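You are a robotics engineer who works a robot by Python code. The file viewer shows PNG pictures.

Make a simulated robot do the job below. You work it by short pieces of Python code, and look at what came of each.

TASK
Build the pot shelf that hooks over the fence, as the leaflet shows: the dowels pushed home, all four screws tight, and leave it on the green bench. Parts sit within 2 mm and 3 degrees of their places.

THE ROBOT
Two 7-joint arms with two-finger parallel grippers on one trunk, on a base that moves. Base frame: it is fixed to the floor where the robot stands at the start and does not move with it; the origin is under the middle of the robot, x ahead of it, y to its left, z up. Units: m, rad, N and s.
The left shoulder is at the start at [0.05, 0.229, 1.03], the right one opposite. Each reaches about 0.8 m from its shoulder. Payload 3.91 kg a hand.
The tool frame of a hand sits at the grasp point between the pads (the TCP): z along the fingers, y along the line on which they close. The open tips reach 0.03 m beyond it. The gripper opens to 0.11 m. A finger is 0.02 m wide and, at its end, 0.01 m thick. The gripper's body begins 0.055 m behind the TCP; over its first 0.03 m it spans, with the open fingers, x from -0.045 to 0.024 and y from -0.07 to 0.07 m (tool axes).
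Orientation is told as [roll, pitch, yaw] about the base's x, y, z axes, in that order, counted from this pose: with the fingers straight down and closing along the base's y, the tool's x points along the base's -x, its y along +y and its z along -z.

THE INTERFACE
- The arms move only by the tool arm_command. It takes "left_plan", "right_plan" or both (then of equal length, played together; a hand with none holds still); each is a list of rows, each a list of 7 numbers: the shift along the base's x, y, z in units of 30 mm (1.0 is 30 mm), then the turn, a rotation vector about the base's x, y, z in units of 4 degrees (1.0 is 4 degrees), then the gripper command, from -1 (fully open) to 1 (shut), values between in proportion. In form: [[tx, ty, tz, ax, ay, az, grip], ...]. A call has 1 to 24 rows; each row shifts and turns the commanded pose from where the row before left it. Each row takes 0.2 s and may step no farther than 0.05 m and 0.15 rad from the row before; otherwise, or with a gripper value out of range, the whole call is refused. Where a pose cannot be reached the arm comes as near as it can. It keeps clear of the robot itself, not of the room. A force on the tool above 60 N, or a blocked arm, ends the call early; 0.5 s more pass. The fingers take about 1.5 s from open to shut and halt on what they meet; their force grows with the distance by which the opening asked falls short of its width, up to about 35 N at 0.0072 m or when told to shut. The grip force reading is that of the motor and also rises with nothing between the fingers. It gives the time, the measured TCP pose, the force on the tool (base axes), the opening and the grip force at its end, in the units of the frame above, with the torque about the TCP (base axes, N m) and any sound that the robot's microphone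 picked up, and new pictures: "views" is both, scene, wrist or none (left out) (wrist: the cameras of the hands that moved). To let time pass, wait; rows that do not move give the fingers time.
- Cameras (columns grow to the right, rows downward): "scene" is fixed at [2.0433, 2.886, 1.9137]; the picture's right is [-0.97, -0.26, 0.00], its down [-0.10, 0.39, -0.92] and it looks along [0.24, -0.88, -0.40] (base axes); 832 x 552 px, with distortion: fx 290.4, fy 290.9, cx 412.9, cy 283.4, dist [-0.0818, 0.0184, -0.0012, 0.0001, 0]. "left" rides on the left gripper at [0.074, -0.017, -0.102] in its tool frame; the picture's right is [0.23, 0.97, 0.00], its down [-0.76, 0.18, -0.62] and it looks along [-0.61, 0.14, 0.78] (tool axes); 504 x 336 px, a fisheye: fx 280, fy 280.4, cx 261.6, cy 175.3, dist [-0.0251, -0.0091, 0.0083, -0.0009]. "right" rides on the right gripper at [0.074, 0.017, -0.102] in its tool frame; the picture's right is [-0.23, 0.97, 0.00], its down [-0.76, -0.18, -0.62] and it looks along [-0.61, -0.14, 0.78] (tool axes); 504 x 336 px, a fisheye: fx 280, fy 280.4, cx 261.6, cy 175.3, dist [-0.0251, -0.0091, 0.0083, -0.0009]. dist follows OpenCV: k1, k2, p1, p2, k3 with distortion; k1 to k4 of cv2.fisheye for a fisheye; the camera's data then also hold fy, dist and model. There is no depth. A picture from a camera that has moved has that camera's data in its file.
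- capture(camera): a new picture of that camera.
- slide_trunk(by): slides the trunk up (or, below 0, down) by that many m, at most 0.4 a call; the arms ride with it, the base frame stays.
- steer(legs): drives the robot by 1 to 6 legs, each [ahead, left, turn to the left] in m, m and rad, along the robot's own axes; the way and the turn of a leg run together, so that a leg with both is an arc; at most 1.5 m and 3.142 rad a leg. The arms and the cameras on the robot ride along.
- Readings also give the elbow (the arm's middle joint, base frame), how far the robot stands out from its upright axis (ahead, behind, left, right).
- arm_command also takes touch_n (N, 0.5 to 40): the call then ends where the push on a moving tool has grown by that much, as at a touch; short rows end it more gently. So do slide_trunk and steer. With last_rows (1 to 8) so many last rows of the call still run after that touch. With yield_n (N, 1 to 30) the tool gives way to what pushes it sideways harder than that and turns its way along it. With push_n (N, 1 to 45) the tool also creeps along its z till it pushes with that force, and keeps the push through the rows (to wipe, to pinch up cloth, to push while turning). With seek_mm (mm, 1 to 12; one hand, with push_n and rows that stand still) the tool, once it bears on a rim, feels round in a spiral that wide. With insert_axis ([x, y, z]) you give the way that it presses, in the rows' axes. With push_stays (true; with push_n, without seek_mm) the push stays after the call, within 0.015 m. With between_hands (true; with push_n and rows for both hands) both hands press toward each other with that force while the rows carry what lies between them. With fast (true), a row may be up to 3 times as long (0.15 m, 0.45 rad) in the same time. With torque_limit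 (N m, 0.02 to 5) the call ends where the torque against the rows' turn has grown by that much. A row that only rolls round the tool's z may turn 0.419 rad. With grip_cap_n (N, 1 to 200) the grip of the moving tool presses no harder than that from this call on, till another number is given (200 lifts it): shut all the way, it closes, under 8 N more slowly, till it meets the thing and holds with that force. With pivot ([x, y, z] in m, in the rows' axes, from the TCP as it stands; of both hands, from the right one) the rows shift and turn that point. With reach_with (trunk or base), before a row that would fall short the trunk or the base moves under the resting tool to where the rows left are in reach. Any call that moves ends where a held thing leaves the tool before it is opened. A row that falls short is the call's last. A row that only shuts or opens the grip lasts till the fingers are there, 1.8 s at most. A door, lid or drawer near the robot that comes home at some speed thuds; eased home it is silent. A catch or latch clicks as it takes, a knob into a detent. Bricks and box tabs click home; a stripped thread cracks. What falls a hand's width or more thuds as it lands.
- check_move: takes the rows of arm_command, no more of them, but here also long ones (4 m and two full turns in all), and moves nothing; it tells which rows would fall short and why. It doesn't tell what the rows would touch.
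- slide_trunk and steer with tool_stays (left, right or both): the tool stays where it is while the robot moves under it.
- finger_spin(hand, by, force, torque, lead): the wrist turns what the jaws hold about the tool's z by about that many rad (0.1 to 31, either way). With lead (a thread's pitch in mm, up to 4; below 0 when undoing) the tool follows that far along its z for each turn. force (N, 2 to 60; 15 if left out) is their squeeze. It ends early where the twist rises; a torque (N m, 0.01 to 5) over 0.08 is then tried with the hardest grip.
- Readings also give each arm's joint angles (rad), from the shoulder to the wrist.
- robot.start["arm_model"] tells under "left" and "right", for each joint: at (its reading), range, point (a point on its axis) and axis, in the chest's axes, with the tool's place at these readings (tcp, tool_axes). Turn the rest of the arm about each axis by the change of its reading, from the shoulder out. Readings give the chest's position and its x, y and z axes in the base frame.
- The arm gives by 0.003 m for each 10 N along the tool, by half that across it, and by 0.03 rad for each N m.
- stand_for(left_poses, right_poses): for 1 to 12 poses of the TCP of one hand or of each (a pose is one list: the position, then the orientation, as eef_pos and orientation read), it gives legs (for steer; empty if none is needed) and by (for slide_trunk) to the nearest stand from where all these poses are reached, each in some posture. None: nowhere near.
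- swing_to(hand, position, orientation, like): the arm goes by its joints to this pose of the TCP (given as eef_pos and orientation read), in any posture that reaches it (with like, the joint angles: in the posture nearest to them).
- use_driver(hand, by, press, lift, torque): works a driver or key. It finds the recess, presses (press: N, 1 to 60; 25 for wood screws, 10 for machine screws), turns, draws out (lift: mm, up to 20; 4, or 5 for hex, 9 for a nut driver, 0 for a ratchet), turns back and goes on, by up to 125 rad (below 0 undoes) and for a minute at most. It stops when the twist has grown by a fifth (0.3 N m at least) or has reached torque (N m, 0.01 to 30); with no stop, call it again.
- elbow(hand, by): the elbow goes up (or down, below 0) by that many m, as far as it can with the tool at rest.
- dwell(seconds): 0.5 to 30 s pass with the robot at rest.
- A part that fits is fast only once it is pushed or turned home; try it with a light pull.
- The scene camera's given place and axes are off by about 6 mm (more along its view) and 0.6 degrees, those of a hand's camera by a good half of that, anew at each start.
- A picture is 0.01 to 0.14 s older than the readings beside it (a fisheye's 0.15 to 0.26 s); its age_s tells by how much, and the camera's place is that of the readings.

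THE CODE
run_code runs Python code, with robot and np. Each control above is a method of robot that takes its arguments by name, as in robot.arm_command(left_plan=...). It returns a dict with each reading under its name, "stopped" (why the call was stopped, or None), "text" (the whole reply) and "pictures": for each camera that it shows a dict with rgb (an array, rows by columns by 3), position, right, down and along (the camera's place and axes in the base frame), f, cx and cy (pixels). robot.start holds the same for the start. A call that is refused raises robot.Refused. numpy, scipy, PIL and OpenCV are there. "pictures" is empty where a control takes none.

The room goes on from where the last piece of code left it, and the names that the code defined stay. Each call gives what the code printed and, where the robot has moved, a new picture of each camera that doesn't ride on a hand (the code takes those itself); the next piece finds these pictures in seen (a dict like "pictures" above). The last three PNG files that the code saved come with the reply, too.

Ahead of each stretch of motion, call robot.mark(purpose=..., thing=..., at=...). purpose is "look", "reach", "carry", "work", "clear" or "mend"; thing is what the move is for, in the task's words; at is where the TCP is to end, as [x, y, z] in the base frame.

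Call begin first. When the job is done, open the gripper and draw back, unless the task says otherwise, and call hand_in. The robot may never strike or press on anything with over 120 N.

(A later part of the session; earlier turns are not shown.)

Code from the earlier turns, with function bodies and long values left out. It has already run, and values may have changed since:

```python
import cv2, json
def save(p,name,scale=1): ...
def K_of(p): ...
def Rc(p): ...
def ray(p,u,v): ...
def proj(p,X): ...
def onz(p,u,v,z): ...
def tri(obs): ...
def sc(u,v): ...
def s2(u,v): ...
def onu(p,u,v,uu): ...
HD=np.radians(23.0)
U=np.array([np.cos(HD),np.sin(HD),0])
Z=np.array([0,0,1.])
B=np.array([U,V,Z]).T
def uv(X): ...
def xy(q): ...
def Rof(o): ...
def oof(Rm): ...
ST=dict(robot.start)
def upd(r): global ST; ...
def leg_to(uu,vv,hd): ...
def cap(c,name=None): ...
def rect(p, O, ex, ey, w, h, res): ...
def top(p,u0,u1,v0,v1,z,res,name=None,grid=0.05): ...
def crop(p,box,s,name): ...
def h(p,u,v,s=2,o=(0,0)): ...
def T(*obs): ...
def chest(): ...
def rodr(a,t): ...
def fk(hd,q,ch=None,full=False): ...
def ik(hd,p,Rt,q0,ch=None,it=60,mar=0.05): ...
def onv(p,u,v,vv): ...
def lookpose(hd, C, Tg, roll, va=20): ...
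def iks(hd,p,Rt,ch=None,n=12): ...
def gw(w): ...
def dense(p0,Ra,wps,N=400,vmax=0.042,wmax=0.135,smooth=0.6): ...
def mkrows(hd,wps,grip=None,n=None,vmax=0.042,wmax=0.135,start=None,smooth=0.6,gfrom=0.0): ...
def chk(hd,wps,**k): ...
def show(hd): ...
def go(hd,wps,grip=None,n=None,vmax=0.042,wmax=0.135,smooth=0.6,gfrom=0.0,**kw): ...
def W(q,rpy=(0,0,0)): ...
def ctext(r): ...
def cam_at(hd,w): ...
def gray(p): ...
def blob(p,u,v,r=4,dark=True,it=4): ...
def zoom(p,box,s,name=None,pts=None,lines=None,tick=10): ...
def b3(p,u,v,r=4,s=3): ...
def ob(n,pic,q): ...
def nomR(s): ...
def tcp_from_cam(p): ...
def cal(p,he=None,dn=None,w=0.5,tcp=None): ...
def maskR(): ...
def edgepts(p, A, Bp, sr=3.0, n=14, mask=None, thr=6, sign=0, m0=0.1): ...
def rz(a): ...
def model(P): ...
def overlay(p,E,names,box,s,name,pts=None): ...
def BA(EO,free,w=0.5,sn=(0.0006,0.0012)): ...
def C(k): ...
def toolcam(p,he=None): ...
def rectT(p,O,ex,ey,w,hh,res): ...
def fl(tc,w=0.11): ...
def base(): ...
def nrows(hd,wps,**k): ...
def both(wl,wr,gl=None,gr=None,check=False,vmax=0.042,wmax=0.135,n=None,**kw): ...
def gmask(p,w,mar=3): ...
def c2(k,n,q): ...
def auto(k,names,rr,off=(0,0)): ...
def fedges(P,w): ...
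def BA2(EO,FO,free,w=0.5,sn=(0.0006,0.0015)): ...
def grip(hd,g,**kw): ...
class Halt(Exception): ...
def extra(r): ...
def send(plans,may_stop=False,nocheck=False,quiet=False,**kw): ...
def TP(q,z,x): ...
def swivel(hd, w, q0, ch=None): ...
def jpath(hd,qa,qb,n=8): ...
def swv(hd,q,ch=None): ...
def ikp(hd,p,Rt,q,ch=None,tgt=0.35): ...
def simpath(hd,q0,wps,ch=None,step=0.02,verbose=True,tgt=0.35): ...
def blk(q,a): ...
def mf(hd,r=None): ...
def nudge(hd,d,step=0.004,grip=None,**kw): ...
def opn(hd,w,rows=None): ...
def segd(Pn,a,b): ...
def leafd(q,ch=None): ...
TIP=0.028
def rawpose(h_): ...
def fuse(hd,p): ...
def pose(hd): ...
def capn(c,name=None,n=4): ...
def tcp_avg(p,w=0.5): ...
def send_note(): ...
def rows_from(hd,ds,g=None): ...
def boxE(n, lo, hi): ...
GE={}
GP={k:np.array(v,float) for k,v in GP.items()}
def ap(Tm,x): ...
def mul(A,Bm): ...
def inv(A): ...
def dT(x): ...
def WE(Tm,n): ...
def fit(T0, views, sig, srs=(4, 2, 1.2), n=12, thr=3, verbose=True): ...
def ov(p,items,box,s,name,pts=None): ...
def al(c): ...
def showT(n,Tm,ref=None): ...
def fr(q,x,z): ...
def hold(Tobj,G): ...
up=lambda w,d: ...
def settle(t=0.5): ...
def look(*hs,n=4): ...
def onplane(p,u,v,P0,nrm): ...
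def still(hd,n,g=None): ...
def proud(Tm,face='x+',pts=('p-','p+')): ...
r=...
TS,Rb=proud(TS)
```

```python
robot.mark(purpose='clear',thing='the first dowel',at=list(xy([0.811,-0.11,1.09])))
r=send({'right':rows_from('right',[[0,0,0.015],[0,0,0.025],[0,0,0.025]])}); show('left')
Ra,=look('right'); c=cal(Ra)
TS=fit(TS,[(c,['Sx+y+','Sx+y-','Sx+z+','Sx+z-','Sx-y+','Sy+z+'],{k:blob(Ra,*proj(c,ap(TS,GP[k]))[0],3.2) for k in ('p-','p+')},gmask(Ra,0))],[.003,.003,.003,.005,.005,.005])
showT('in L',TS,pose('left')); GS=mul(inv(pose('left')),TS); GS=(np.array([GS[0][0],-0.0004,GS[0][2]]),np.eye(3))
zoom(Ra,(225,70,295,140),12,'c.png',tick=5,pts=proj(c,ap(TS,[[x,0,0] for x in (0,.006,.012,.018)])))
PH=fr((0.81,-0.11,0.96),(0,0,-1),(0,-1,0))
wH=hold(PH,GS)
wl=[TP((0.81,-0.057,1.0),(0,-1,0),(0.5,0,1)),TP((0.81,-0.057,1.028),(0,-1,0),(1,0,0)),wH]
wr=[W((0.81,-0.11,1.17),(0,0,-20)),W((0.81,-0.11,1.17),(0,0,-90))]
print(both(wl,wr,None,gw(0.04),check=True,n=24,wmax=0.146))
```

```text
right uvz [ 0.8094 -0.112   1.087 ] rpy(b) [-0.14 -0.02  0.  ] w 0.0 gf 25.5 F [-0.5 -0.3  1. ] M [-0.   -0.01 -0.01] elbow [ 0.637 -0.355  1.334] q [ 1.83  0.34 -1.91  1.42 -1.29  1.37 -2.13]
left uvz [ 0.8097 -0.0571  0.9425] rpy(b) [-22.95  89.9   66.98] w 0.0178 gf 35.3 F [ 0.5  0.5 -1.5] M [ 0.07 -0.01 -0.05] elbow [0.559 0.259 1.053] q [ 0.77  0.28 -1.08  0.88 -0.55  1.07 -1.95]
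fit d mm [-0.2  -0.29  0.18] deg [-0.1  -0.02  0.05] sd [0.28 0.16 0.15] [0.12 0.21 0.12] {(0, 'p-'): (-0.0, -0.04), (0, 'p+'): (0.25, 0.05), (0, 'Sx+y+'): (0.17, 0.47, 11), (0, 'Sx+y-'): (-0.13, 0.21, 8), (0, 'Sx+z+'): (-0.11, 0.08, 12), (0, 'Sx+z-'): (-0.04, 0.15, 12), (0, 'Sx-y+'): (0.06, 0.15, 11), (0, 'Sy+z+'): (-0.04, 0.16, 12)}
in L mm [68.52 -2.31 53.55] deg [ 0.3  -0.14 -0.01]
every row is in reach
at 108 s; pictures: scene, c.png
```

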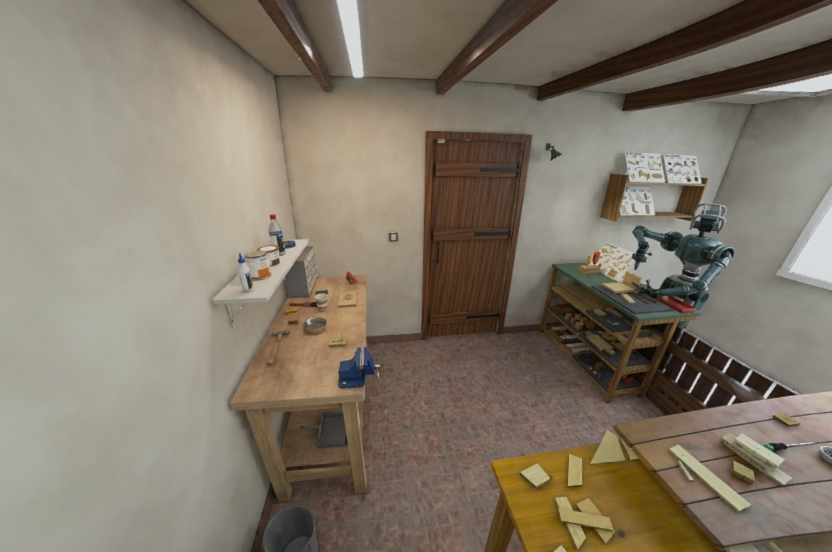

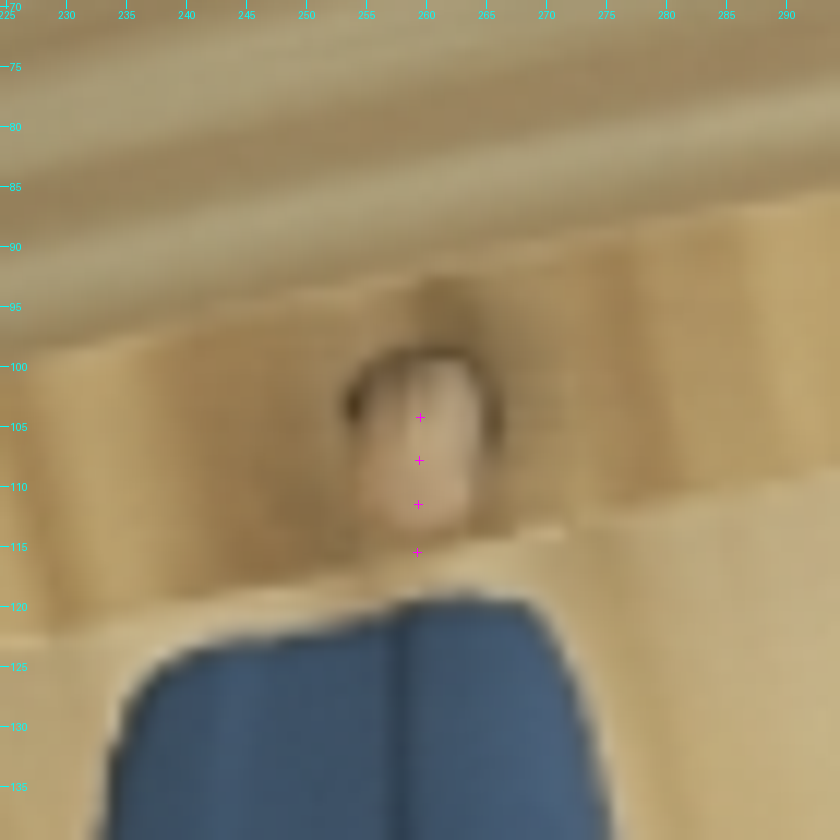

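```python
robot.mark(purpose='carry',thing='the shelf board',at=list(wH[0]))
r=both(wl,wr,None,gw(0.04),n=24,wmax=0.146)
Ra,=look('right'); c=cal(Ra); TS=mul(pose('left'),GS)
TS=fit(TS,[(c,['Sx-y+','Sx-y-','Sx-z+','Sx-z-','Sx+y+'],{k:blob(Ra,*proj(c,ap(TS,GP[k]))[0],7.5) for k in ('f-','f+')},gmask(Ra,0.04))],[.003,.003,.003,.005,.005,.005])
showT('shelf',TS); showT('in L',TS,pose('left'))
ov(c,[(TS,al('S')+['f+','f-'])],(0,0,504,240),3,'a.png')
```

```text
left uvz [ 0.8115 -0.0567  1.0268] rpy(b) [137.81 -89.97 132.03] w 0.0178 gf 35.3 F [-0.1 -0.4 -2.5] M [ 0.14 -0.01  0.04] elbow [0.61  0.313 1.155] q [ 1.2   0.47 -1.74  1.2   0.19  0.86  1.  ]
right uvz [ 0.8104 -0.1102  1.1727] rpy(b) [ -0.04  -0.08 -90.13] w 0.0402 gf 0.1 F [ 0.4 -0.5  0.2] M [-0.01 -0.03 -0.01] elbow [ 0.617 -0.337  1.395] q [ 2.06  0.29 -2.01  1.36 -1.05  1.42 -0.64]
  err left [ 1.1 -0.2 -1.7] [-0.02 -0.02 -0.15]
  err right [ 0.4 -0.2  2.7] [-0.08  0.04 -0.13]
fit d mm [ 1.7  -0.12  1.26] deg [-0.04  0.07  0.03] sd [0.7  0.35 0.83] [0.13 0.26 0.15] {(0, 'f-'): (0.09, 0.06), (0, 'f+'): (-0.03, -0.29), (0, 'Sx-y+'): (-0.18, 0.27, 8), (0, 'Sx-y-'): (0.17, 0.16, 12), (0, 'Sx-z+'): (0.09, 0.25, 12), (0, 'Sx+y+'): (0.02, 0.08, 6)}
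shelf at [ 0.8109 -0.1116  0.9567] axes [[0.0019, 0.0008, -1.0], [1.0, -0.0028, 0.0019], [-0.0028, -1.0, -0.0008]]
in L mm [70.22 -0.52 54.82] deg [-0.04  0.07  0.03]
at 114 s; pictures: scene, a.png
```

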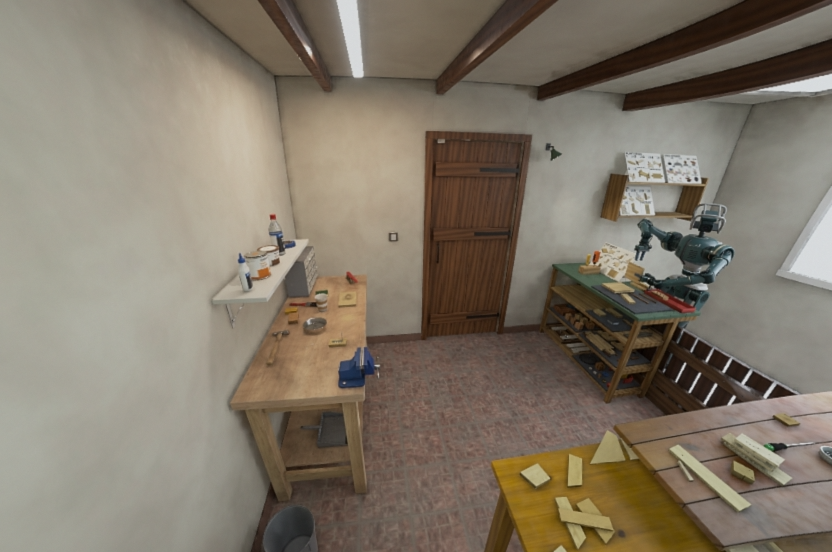

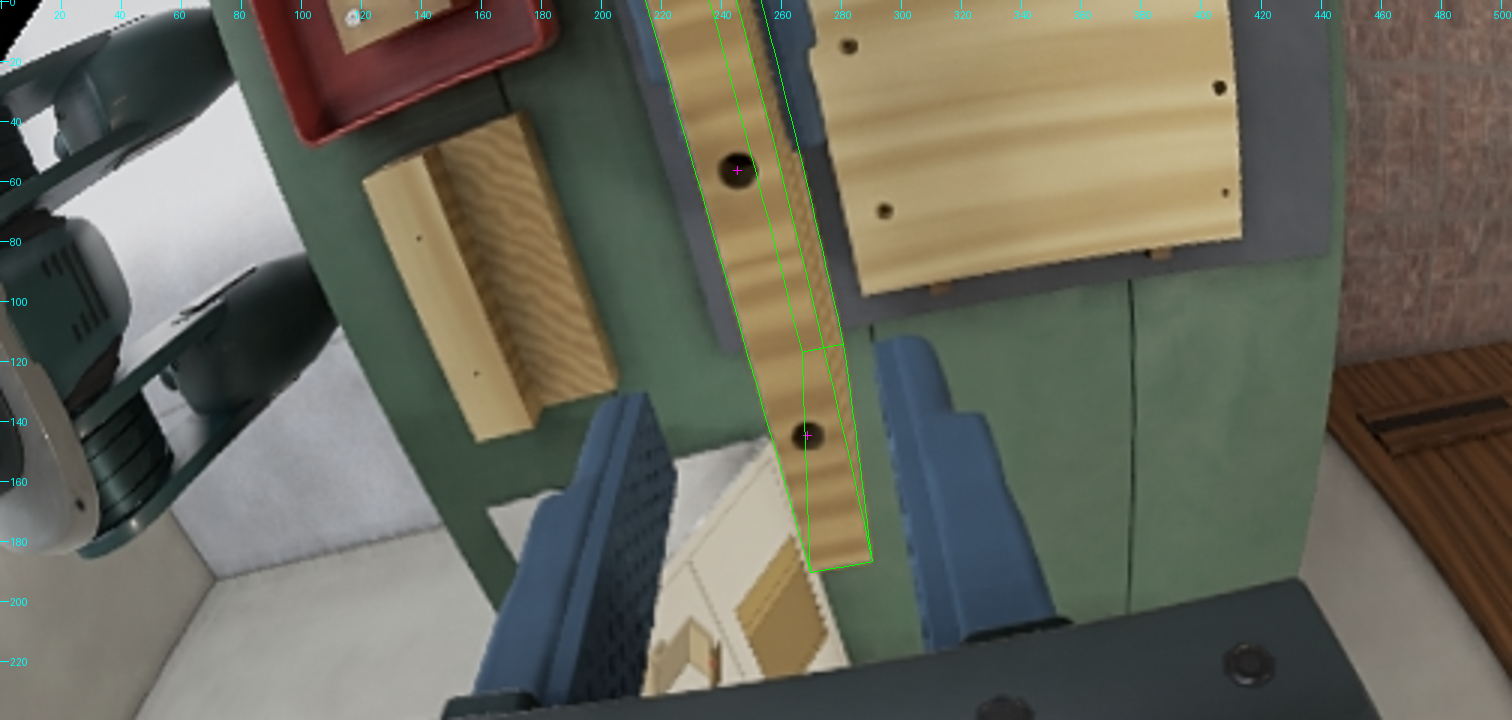

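```python
# shelf frame seen from the right tool: x along tool z, y along tool y, z along -tool x
GR0=(np.array([0,0,0.085]),np.array([[0,0,1.],[0,1,0],[-1,0,0]]).T)
wg=hold(TS,GR0); print(uv(wg[0]),np.degrees(oof(B.T@wg[1])))
robot.mark(purpose='reach',thing='the shelf board',at=list(wg[0]))
r=go('right',[up(wg,0.007)],vmax=0.03)
r=nudge('right',[0,0,-0.010],step=0.0015,touch_n=2.5,may_stop=True); show('left')
Ra,La=look('right','left'); c=cal(Ra); TS=mul(pose('left'),(np.array([.0695,-.0005,.0542]),np.eye(3)))
ov(c,[(TS,al('S')+['f+','f-'])],(0,0,504,240),3,'a.png'); ov(cal(La),[(TS,al('S'))],(100,0,420,240),3,'b.png')
showT('in R',TS,pose('right'))
```

```text
[ 0.8107 -0.1117  1.0417] [  0.1102   0.048  -90.1587]
right uvz [ 0.812  -0.1095  1.0502] rpy(b) [ -0.02  -0.1  -90.14] w 0.0402 gf 0.0 F [-0.7  0.4  0.4] M [ 0.03  0.02 -0.01] elbow [ 0.641 -0.334  1.342] q [ 1.87  0.27 -2.11  1.4  -1.18  1.2  -0.59]
  err mm [1.3 2.2 1.5] deg [-0.15  0.13  0.02]
NOTE: stopped in row 7 (right hand): the force on the tool changed by as much as was asked; the commanded pose now lies on the row's line, as far along as the tool got ["stopped in row 7 (right hand): the force on the tool changed by as much as was asked; the commanded pose now lies on the row's line, as far along as the tool got"]
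right uvz [ 0.8118 -0.1114  1.0413] rpy(b) [  0.01  -0.04 -90.14] w 0.0402 gf 0.2 F [-0.2 -0.7  1.7] M [ 0.04 -0.01  0.01] elbow [ 0.644 -0.334  1.341] q [ 1.86  0.27 -2.12  1.4  -1.2   1.18 -0.59]
left uvz [ 0.8115 -0.0565  1.0262] rpy(b) [  51.13  -89.92 -141.3 ] w 0.0178 gf 35.1 F [-0.9 -0.1 -2.9] M [ 0.12  0.03 -0.01] elbow [0.606 0.317 1.158] q [ 1.2   0.46 -1.74  1.19  0.19  0.87  0.99]
in R mm [ 0.83 -1.   84.82] deg [  0.   -89.9    0.11]
at 118 s; pictures: scene, a.png, b.png
```

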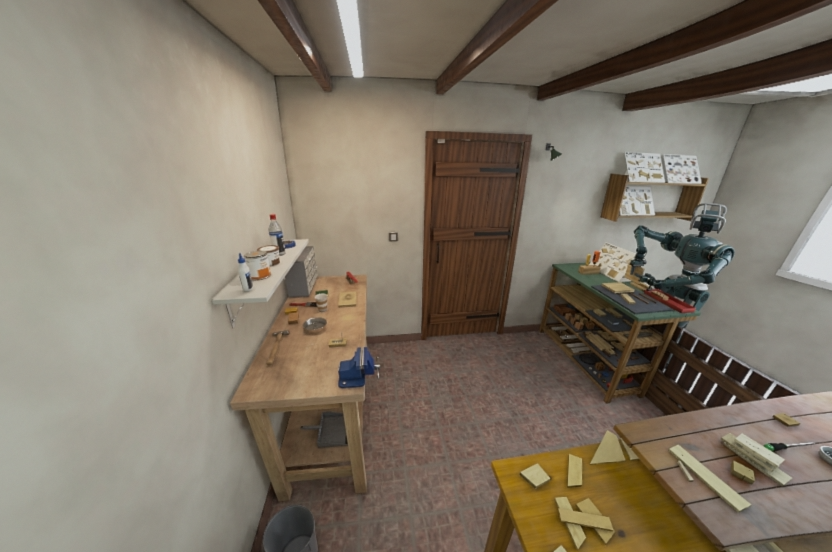

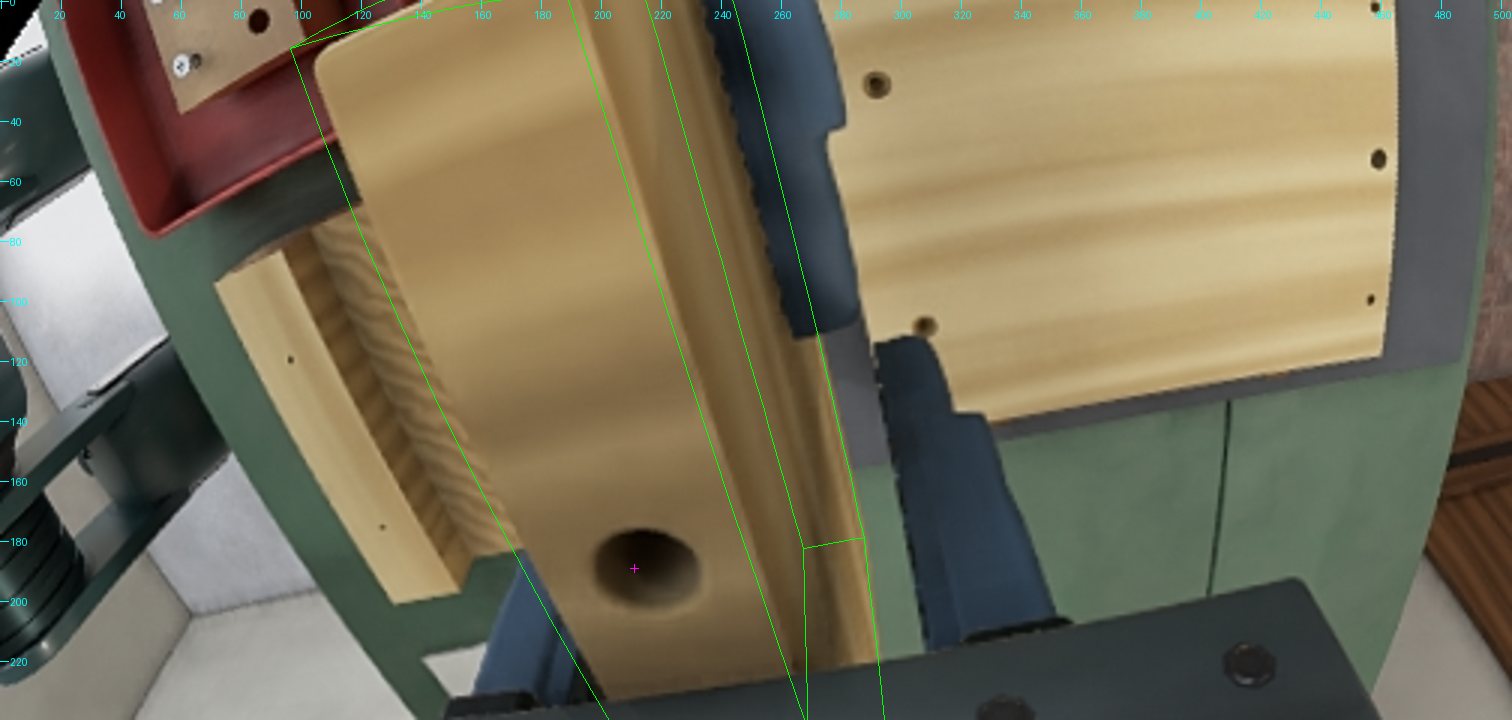

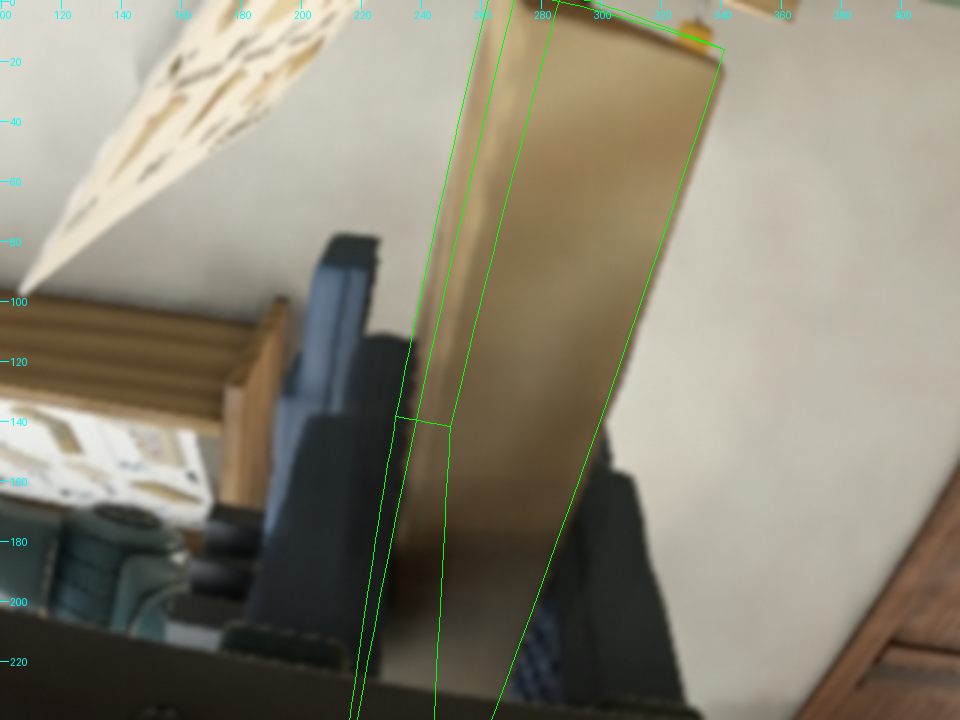

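```python
r=grip('right',1); show('left')
robot.mark(purpose='clear',thing='the shelf board',at=list(xy([0.76,0.05,1.04])))
opn('left',0.034)
p,Rm=pose('left')
def hd45(q,az,tilt=45):
    d=np.array([np.cos(np.radians(az)),np.sin(np.radians(az)),0]); t=np.radians(tilt)
    return TP(q,d*np.sin(t)-Z*np.cos(t),np.cross(Z,d))
r=go('left',[(p+xy([0,0.075,0]),Rm),hd45((0.77,0.05,1.03),-65,60)],smooth=0.4)
Ra,=look('right'); tc=toolcam(Ra)
GR_=fit(GR0,[(tc,['Sx-y+','Sx-y-','Sx-z-','Sx+y+'],{},gmask(Ra,0.018))],[.001,.0007,.002,.003,.005,.003],srs=(6,3,1.5))
showT('in R',GR_,GR0)
ov(tc,[(GR_,al('S')+['f+','f-'])],(0,0,504,240),3,'a.png')
```

```text
right uvz [ 0.8118 -0.1112  1.0412] rpy(b) [  0.02  -0.01 -90.14] w 0.0177 gf 35.1 F [-0.5  1.5 -0.2] M [ 0.02 -0.02  0.  ] elbow [ 0.644 -0.334  1.341] q [ 1.86  0.27 -2.12  1.4  -1.2   1.18 -0.59]
left uvz [ 0.8115 -0.0565  1.0259] rpy(b) [  53.3   -89.95 -143.46] w 0.0178 gf 34.9 F [ 1.  -0.7 -2.1] M [0.13 0.01 0.05] elbow [0.608 0.313 1.157] q [ 1.2   0.46 -1.74  1.19  0.19  0.87  0.99]
left uvz [0.7698 0.0515 1.0292] rpy(b) [  60.3     0.07 -154.83] w 0.0338 gf 0.0 F [ 0.5 -1.  -0.1] M [-0.01  0.    0.02] elbow [0.554 0.42  1.266] q [ 1.63  0.89 -2.11  1.92 -0.7   0.08  0.51]
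  err mm [-0.2  1.5 -0.8] deg [-0.25 -0.19  0.17]
fit d mm [ 0.68 -0.3   0.57] deg [-0.02 -0.04  0.09] sd [0.49 0.22 0.63] [0.15 0.26 0.09] {(0, 'Sx-y+'): (-0.15, 0.09, 3), (0, 'Sx-y-'): (0.18, 0.1, 2), (0, 'Sx-z-'): (-0.02, 0.3, 5), (0, 'Sx+y+'): (0.04, 0.08, 6)}
in R mm [ 0.68 -0.3   0.57] deg [-0.02 -0.04  0.09]
at 123 s; pictures: scene, a.png
```

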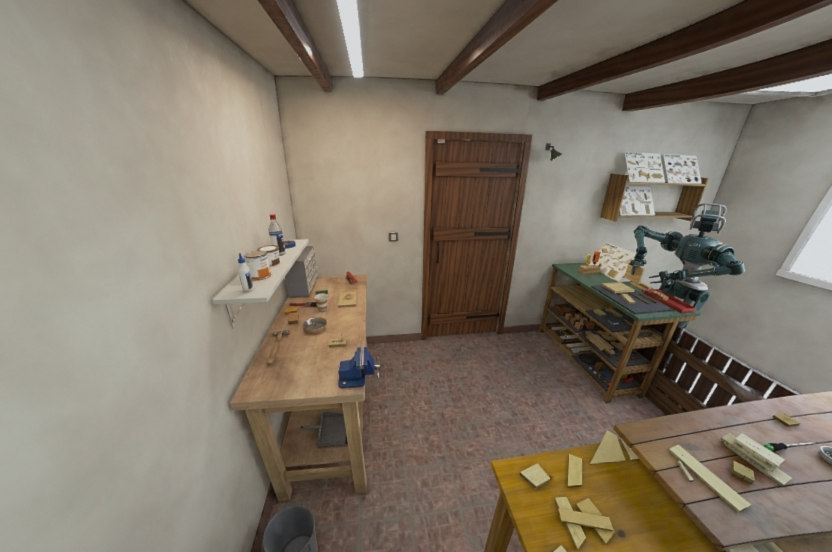

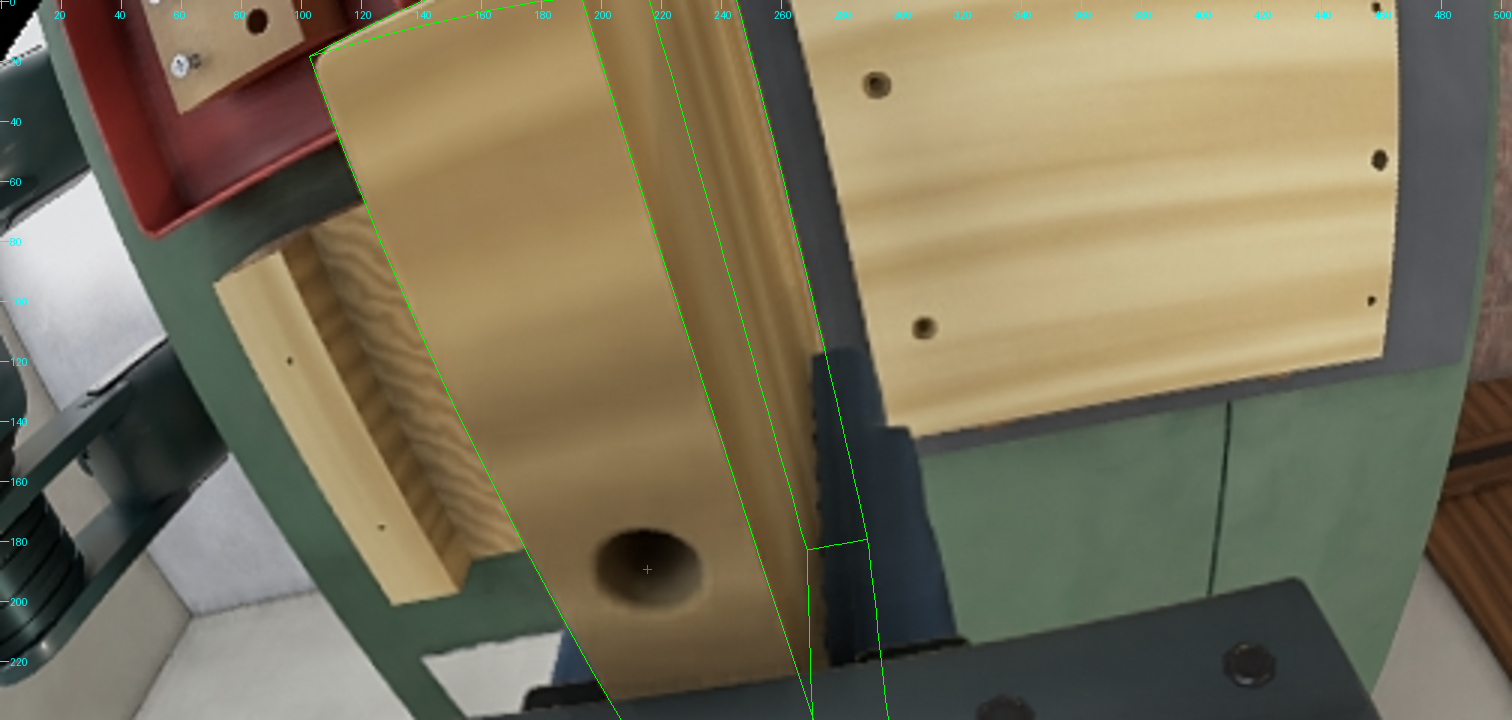

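```python
TB=fr((0.9332+0.091,-0.1128+0.0005,0.9012),(0,0,-1),(0.006,-1,0))
def chat(uu,vv,hdg,z=None):
    return xy([uu,vv,z or chest()[0][2]]),rz(HD+np.radians(hdg))
def press_pose(tip,az,tilt=45):
    t,Rm=hd45((0,0,0),az,tilt); s=np.sign(-Rm[2,1]); return xy(tip)-Rm@np.array([0,s*0.009,TIP]),Rm
wp=press_pose((0.864,-0.095,0.9012),-22)
for hdg in [30,33]:
    ch=chat(0.298,-0.041,hdg)
    o=simpath('right',ik('right',*pose('right'),ST['right_joint angles'],ch)[0],[up(hold(TB,GR_),0.03),up(hold(TB,GR_),-0.005)],ch); print([leafd(a[0],ch) for a in o])
    o=simpath('left',ST['left_joint angles'],[up(wp,0.06),wp],ch)
```

```text
[ 1.02 -0.11  1.02] q [ 1.62  0.7  -1.96  0.76 -1.28  1.35 -1.03] err 0.0002 elbow [ 0.76 -0.25  1.27]
   [ 1.02 -0.11  0.98] q [ 1.53  0.67 -1.93  0.71 -1.3   1.3  -1.05] err 0.0 elbow [ 0.76 -0.24  1.25]
[[0.15, 0.208, 0.358], [0.141, 0.196, 0.345]]
   [ 0.85 -0.09  0.99] q [ 1.24 -0.38 -1.7   0.98  0.78 -0.79 -0.78] err 0.0328 elbow [0.52 0.2  1.17]
   [ 0.85 -0.09  0.93] q [ 1.08 -0.38 -1.7   0.88  0.66 -0.7  -0.82] err 0.0429 elbow [0.51 0.19 1.13]
   [ 1.02 -0.11  1.02] q [ 1.64  0.81 -1.98  0.86 -1.29  1.33 -0.99] err 0.0002 elbow [ 0.77 -0.26  1.27]
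   [ 1.02 -0.11  0.98] q [ 1.55  0.79 -1.94  0.82 -1.31  1.28 -1.  ] err 0.0001 elbow [ 0.77 -0.25  1.25]
[[0.152, 0.214, 0.359], [0.144, 0.203, 0.345]]
   [ 0.85 -0.09  0.99] q [ 1.05 -0.38 -1.46  0.98  0.61 -0.9  -0.98] err 0.0627 elbow [0.49 0.2  1.13]
   [ 0.85 -0.09  0.93] q [ 0.91 -0.38 -1.46  0.88  0.51 -0.79 -1.03] err 0.0688 elbow [0.48 0.19 1.09]
at 123 s; pictures: none, as the robot has not moved
```

```python
res=[]
for bv in [-0.041,-0.08,-0.12]:
  for hdg in [27,30,33]:
    ch=chat(0.298,bv,hdg,1.24)
    qr,er=ik('right',*up(hold(TB,GR_),0.02),[1.62,0.7,-1.96,0.76,-1.28,1.35,-1.03],ch)
    if er>1e-3 or qr[3]<0.55: continue
    for az in [-25,-40,-55]:
      for tilt in [45,50]:
        w=press_pose((0.856,-0.05,0.9012),az,tilt); q=np.array([1.2,-0.1,-1.7,0.9,-0.8,0.5,0.8])
        for k in range(6): q,e=ikp('left',*w,q,ch)
        if e<1e-3: res.append((bv,hdg,az,tilt,round(qr[3],2),q.round(2).tolist()))
for x in res: print(x)
```

```text
(-0.041, 27, -40, 45, np.float64(0.66), [1.59, -0.38, -2.36, 1.01, -1.26, 0.15, 1.8])
(-0.041, 27, -40, 50, np.float64(0.66), [1.61, -0.38, -2.43, 1.06, 0.26, -0.04, 0.33])
(-0.041, 27, -55, 45, np.float64(0.66), [1.41, -0.29, -2.06, 0.84, -0.85, 0.43, 0.86])
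(-0.041, 27, -55, 50, np.float64(0.66), [1.39, -0.25, -2.07, 0.89, -0.69, 0.34, 0.69])
(-0.041, 30, -25, 45, np.float64(0.78), [1.43, -0.38, -2.08, 1.01, 1.01, -0.48, -0.61])
(-0.041, 30, -25, 50, np.float64(0.78), [1.47, -0.38, -2.18, 1.07, 0.72, -0.41, -0.24])
(-0.041, 30, -40, 45, np.float64(0.78), [1.48, -0.38, -2.19, 0.93, -1.37, 0.28, 1.7])
(-0.041, 30, -40, 50, np.float64(0.78), [1.52, -0.38, -2.29, 0.99, -1.52, 0.1, 1.94])
(-0.041, 30, -55, 45, np.float64(0.78), [1.33, -0.35, -1.95, 0.74, -0.98, 0.52, 0.84])
(-0.041, 30, -55, 50, np.float64(0.78), [1.37, -0.33, -2.08, 0.79, -0.6, 0.39, 0.59])
(-0.041, 33, -25, 45, np.float64(0.87), [1.21, -0.38, -1.77, 0.94, -2.26, 0.63, 2.21])
(-0.041, 33, -25, 50, np.float64(0.87), [1.33, -0.38, -1.99, 1.0, 0.78, -0.47, -0.57])
(-0.041, 33, -40, 45, np.float64(0.87), [1.3, -0.38, -1.89, 0.85, -1.63, 0.46, 1.58])
(-0.041, 33, -40, 50, np.float64(0.87), [1.39, -0.38, -2.1, 0.91, -1.5, 0.24, 1.67])
(-0.041, 33, -55, 50, np.float64(0.87), [1.25, -0.38, -1.84, 0.68, -0.97, 0.52, 0.68])
(-0.08, 30, -40, 45, np.float64(0.69), [1.44, -0.25, -2.06, 1.0, -1.48, 0.33, 1.64])
(-0.08, 30, -40, 50, np.float64(0.69), [1.48, -0.25, -2.19, 1.05, -1.49, 0.14, 1.76])
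(-0.08, 30, -55, 45, np.float64(0.69), [1.4, -0.28, -2.06, 0.8, -0.73, 0.49, 0.69])
(-0.08, 30, -55, 50, np.float64(0.69), [1.39, -0.24, -2.07, 0.84, -0.56, 0.41, 0.51])
(-0.08, 33, -25, 45, np.float64(0.8), [1.5, -0.38, -2.18, 1.02, -2.01, 0.37, 2.48])
(-0.08, 33, -25, 50, np.float64(0.8), [1.53, -0.38, -2.26, 1.08, 0.73, -0.3, -0.19])
(-0.08, 33, -40, 45, np.float64(0.8), [1.51, -0.38, -2.25, 0.92, -0.99, 0.25, 1.34])
(-0.08, 33, -40, 50, np.float64(0.8), [1.41, -0.28, -2.08, 0.97, -1.4, 0.23, 1.53])
(-0.08, 33, -55, 45, np.float64(0.8), [1.33, -0.35, -1.94, 0.69, -0.87, 0.58, 0.68])
(-0.08, 33, -55, 50, np.float64(0.8), [1.37, -0.33, -2.08, 0.74, -0.5, 0.47, 0.45])
(-0.12, 33, -40, 45, np.float64(0.69), [1.43, -0.23, -2.06, 0.96, -1.24, 0.34, 1.34])
(-0.12, 33, -40, 50, np.float64(0.69), [1.42, -0.19, -2.07, 1.01, -1.23, 0.23, 1.31])
(-0.12, 33, -55, 45, np.float64(0.69), [1.39, -0.28, -2.05, 0.73, -0.63, 0.57, 0.53])
(-0.12, 33, -55, 50, np.float64(0.69), [1.38, -0.24, -2.06, 0.76, -0.46, 0.51, 0.37])
at 123 s; pictures: none, as the robot has not moved
```

```python
wt=hold(TB,GR_)
robot.mark(purpose='carry',thing='the shelf board',at=list(wt[0]))
lg=leg_to(0.298,-0.045,np.radians(28)); print(lg)
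r=upd(robot.steer(legs=[lg],tool_stays='right')); print(r['stopped'],extra(r)); base(); show('left'); show('right')
wp=press_pose((0.856,-0.05,0.9012),-50,45)
wr=[up(wt,0.05),up(wt,0.022)]; wr[0]=(wr[0][0]-0.02*U,wr[0][1])
wl=[up(wp,0.085),up(wp,0.012)]; wl[0]=(wl[0][0]+xy([-0.03,0.04,0]),wl[0][1])
print(both(wl,wr,1,None,check=True))
```

```text
[-0.00100606880190729, -0.003653683189804282, 0.4821179185171081]
None []
base uv [ 0.295  -0.0406] hd 27.82 chest z 1.2652 t 127.7
left uvz [0.674  0.2578 1.0307] rpy(b) [  60.38   -0.1  -127.23] w 0.0338 gf 0.1 F [-0.7  0.2  0.7] M [ 0.01 -0.01 -0.02] elbow [0.307 0.486 1.263] q [ 1.62  0.89 -2.11  1.92 -0.7   0.08  0.51]
right uvz [ 0.8118 -0.1107  1.0407] rpy(b) [  0.3    0.23 -90.04] w 0.0177 gf 35.2 F [-0.7 -0.6  0.3] M [0.01 0.01 0.  ] elbow [ 0.707 -0.369  1.346] q [ 2.12  1.   -2.38  1.92 -1.4   1.16 -0.31]
every row is in reach
at 128 s; pictures: scene
```

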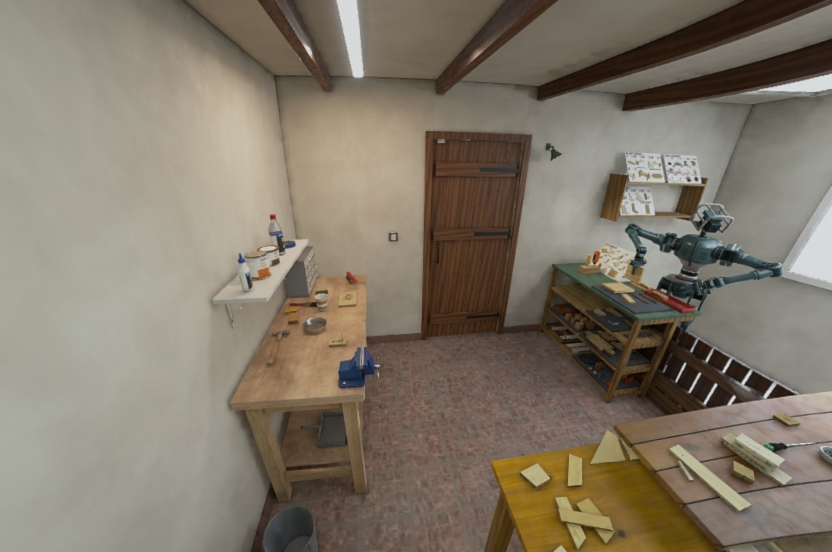

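```python
r=both(wl,wr,1,None); print(leafd(ST['right_joint angles']))
robot.mark(purpose='work',thing='the back board',at=list(wp[0]))
r=nudge('left',[0,0,-0.02],step=0.002,touch_n=4,may_stop=True)
Ra,La=look('right','left'); c=cal(Ra)
ov(c,[(TB,al('B')+['t+','t-','d0','p+','p-']),(mul(pose('right'),GR_),al('S'))],(0,0,504,240),3,'a.png'); ov(cal(La),[(TB,al('B')+['t+','t-','d0'])],(0,0,504,240),3,'b.png')
```

```text
left uvz [ 0.8462 -0.0383  0.9397] rpy(b) [  45.02    0.06 -140.05] w 0.0 gf 27.6 F [-1.  -0.3 -0.5] M [-0.    0.02 -0.02] elbow [0.544 0.203 1.226] q [ 1.48 -0.38 -2.3   0.84 -0.5   0.29  0.79]
right uvz [ 1.0247 -0.1121  1.0086] rpy(b) [  0.01   0.22 -89.92] w 0.0177 gf 35.0 F [-0.2 -0.3  0.5] M [-0.01 -0.04  0.  ] elbow [ 0.756 -0.236  1.258] q [ 1.59  0.59 -2.    0.64 -1.22  1.34 -1.08]
  err left [-1.1  1.4  0.4] [ 0.02 -0.05 -0.05]
  err right [ 0.1 -0.3 -0.3] [ 0.18 -0.11 -0.25]
[0.149, 0.202, 0.356]
NOTE: stopped in row 7 (left hand): the force on the tool changed by as much as was asked; the commanded pose now lies on the row's line, as far along as the tool got ["stopped in row 7 (left hand): the force on the tool changed by as much as was asked; the commanded pose now lies on the row's line, as far along as the tool got"]
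left uvz [ 0.8467 -0.0388  0.9297] rpy(b) [  45.1     0.08 -140.03] w 0.0 gf 27.8 F [-0.6  0.2  0.6] M [-0.01 -0.02  0.  ] elbow [0.533 0.204 1.21 ] q [ 1.41 -0.36 -2.22  0.8  -0.68  0.32  0.86]
at 133 s; pictures: scene, a.png, b.png
```

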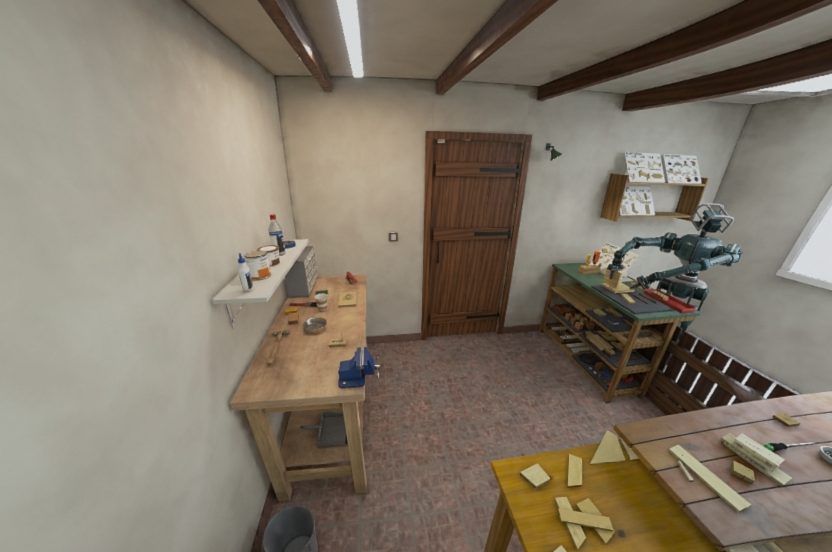

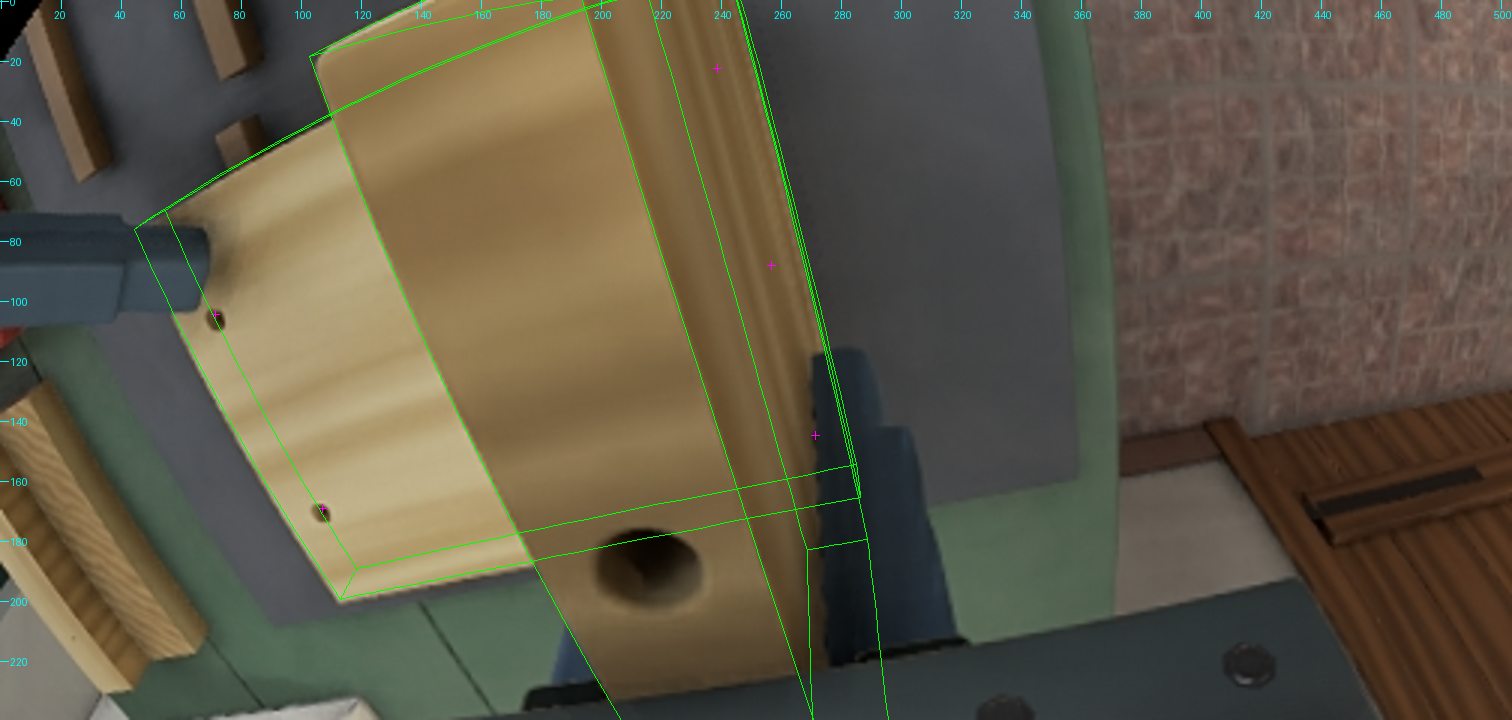

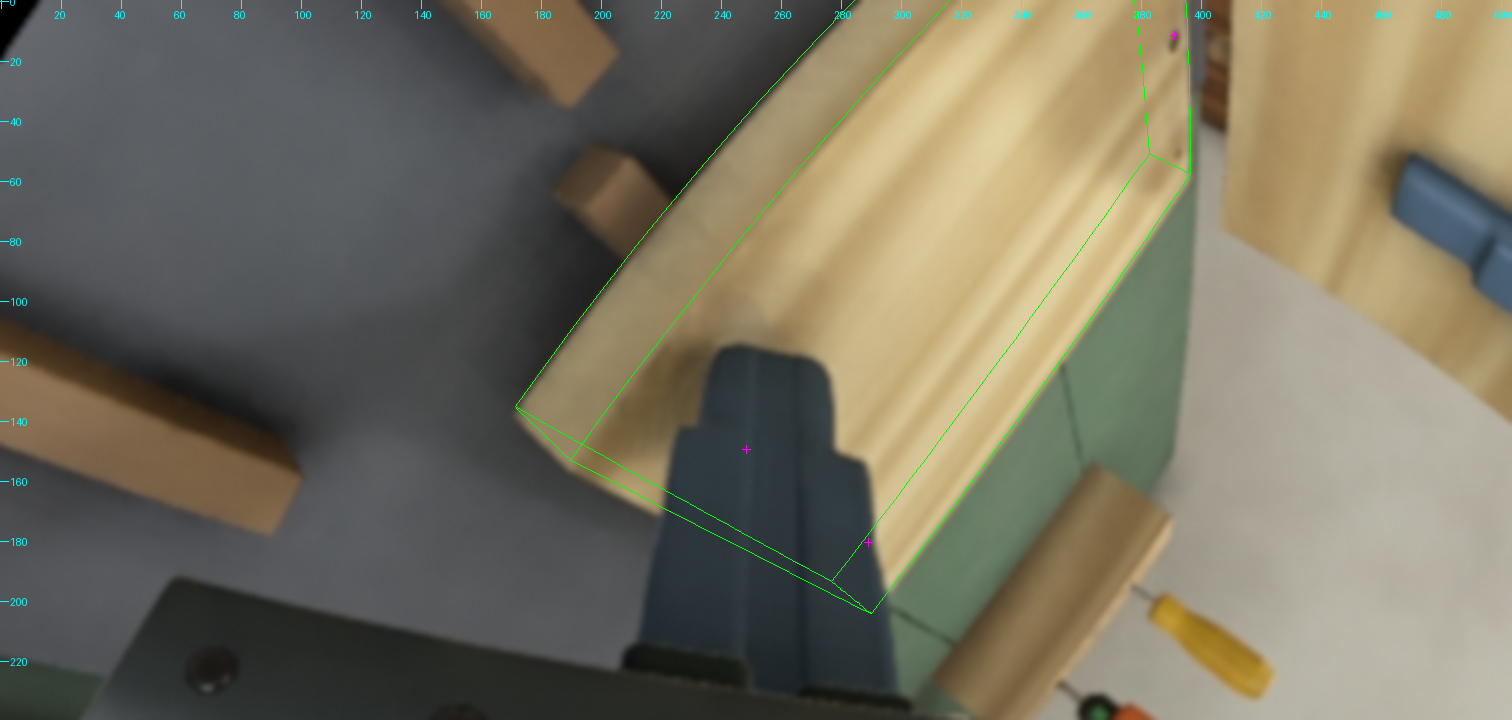

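```python
r=nudge('left',[0,0,-0.002],step=0.002)
Ra,La=look('right','left'); c=cal(Ra); cl=cal(La); show('left')
mk=gmask(Ra,0.018); 
def occl(p,Tm,n,mk,mar=3):
    pts=np.concatenate([proj(p,ap(Tm,np.linspace(*GE[k],12))) for k in al(n)]); m=mk.astype(np.uint8)*255
    cv2.fillConvexPoly(m,cv2.convexHull(pts.round().astype(np.int32)),0)
    return cv2.erode(m,np.ones((2*mar+1,2*mar+1),np.uint8))>0
mk[:,:]&=True; poly=np.array([[0,60],[76,68],[76,100],[62,112],[0,115]]); m8=mk.astype(np.uint8); cv2.fillPoly(m8,[poly],0); cv2.fillPoly(m8,[np.array([[100,0],[108,40],[140,120],[176,192],[200,240],[300,240],[250,0]])],0); mk=m8>0
TB2=fit(TB,[(c,['Bx-y-','Bx-z+','Bx-z-'],{k:blob(Ra,*(proj(c,ap(TB,GP[k]))[0]+[0,1.3]),4.5) for k in ('t+','t-')},mk)],[.0008,.003,.003,.01,.002,.002],n=20)
GR_=fit(GR_,[(toolcam(Ra),['Sx-y+','Sx-y-','Sx-z-','Sx+y+'],{},gmask(Ra,0.018))],[.0005,.0005,.002,.003,.005,.003],n=30)
TSh=mul(pose('right'),GR_); showT('shelf rel board (R view)',TSh,TB2)
TBl=fit(TB2,[(cl,['Bx-y-','Bx-z+','Bx-z-','Bx+z-','Bx-y+'],{'d0':blob(La,391,13.5,3.5),'p+':blob(La,392.5,50.5,2.5)},gmask(La,0))],[.003,.003,.003,.005,.003,.003],n=20)
TSl=fit(TSh,[(cl,['Sx+y-','Sy-z+'],{},gmask(La,0))],[.001,.0005,.003,.002,.002,.002],n=20); showT('L view',TSl,TBl)
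ov(cl,[(TBl,al('B')+['d0','p+']),(TSl,al('S')+['d0'])],(350,0,460,110),9,'b.png'); ov(c,[(TB2,al('B')+['t+','t-']),(TSh,al('S'))],(30,0,330,220),4,'a.png')
```

```text
left uvz [ 0.8467 -0.0388  0.9297] rpy(b) [  45.22    0.13 -140.  ] w 0.0 gf 27.0 F [-1.6  0.4  5.4] M [-0.07  0.02 -0.06] elbow [0.533 0.204 1.21 ] q [ 1.41 -0.36 -2.22  0.79 -0.68  0.32  0.86]
left uvz [ 0.8466 -0.0391  0.9297] rpy(b) [  45.29    0.06 -139.99] w 0.0 gf 27.5 F [-1.3 -0.2  5. ] M [-0.03 -0.03 -0.01] elbow [0.538 0.202 1.206] q [ 1.41 -0.36 -2.22  0.79 -0.68  0.32  0.86]
fit d mm [-0.21 -1.31  2.02] deg [ 0.2  -0.01 -0.02] sd [0.52 0.53 0.72] [0.25 0.11 0.11] {(0, 't+'): (-0.03, 0.06), (0, 't-'): (-0.13, 0.01), (0, 'Bx-y-'): (-0.1, 0.04, 15), (0, 'Bx-z+'): (-0.02, 0.1, 8), (0, 'Bx-z-'): (0.03, 0.04, 5)}
fit d mm [ 0.06  0.35 -0.01] deg [-0.04 -0.01  0.12] sd [0.29 0.15 0.55] [0.13 0.23 0.06] {(0, 'Sx-y+'): (-0.04, 0.2, 7), (0, 'Sx-y-'): (0.02, 0.05, 8), (0, 'Sx-z-'): (-0.01, 0.21, 12), (0, 'Sx+y+'): (0.08, 0.11, 16)}
shelf rel board (R view) mm [-21.31   2.04  -2.1 ] deg [0.09 0.17 0.33]
fit d mm [-0.38 -0.45 -0.98] deg [-0.11  0.15  0.04] sd [0.23 0.25 0.35] [0.16 0.12 0.12] {(0, 'd0'): (0.11, -0.16), (0, 'p+'): (0.38, 0.49), (0, 'Bx-y-'): (-0.12, 0.04, 2), (0, 'Bx-z+'): (-0.04, 0.19, 18), (0, 'Bx-z-'): (-0.17, 0.17, 9), (0, 'Bx+z-'): (0.11, 0.16, 10), (0, 'Bx-y+'): (0.18, 0.08, 11)}
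fit d mm [-0.22  0.04 -0.46] deg [ 0.    0.01 -0.01] sd [0.29 0.48 0.88] [0.11 0.11 0.11] {(0, 'Sx+y-'): (-0.0, 0.3, 14), (0, 'Sy-z+'): (-0.0, 0.1, 18)}
L view mm [-21.14   2.55  -1.63] deg [0.2  0.03 0.29]
at 134 s; pictures: scene, b.png, a.png
```

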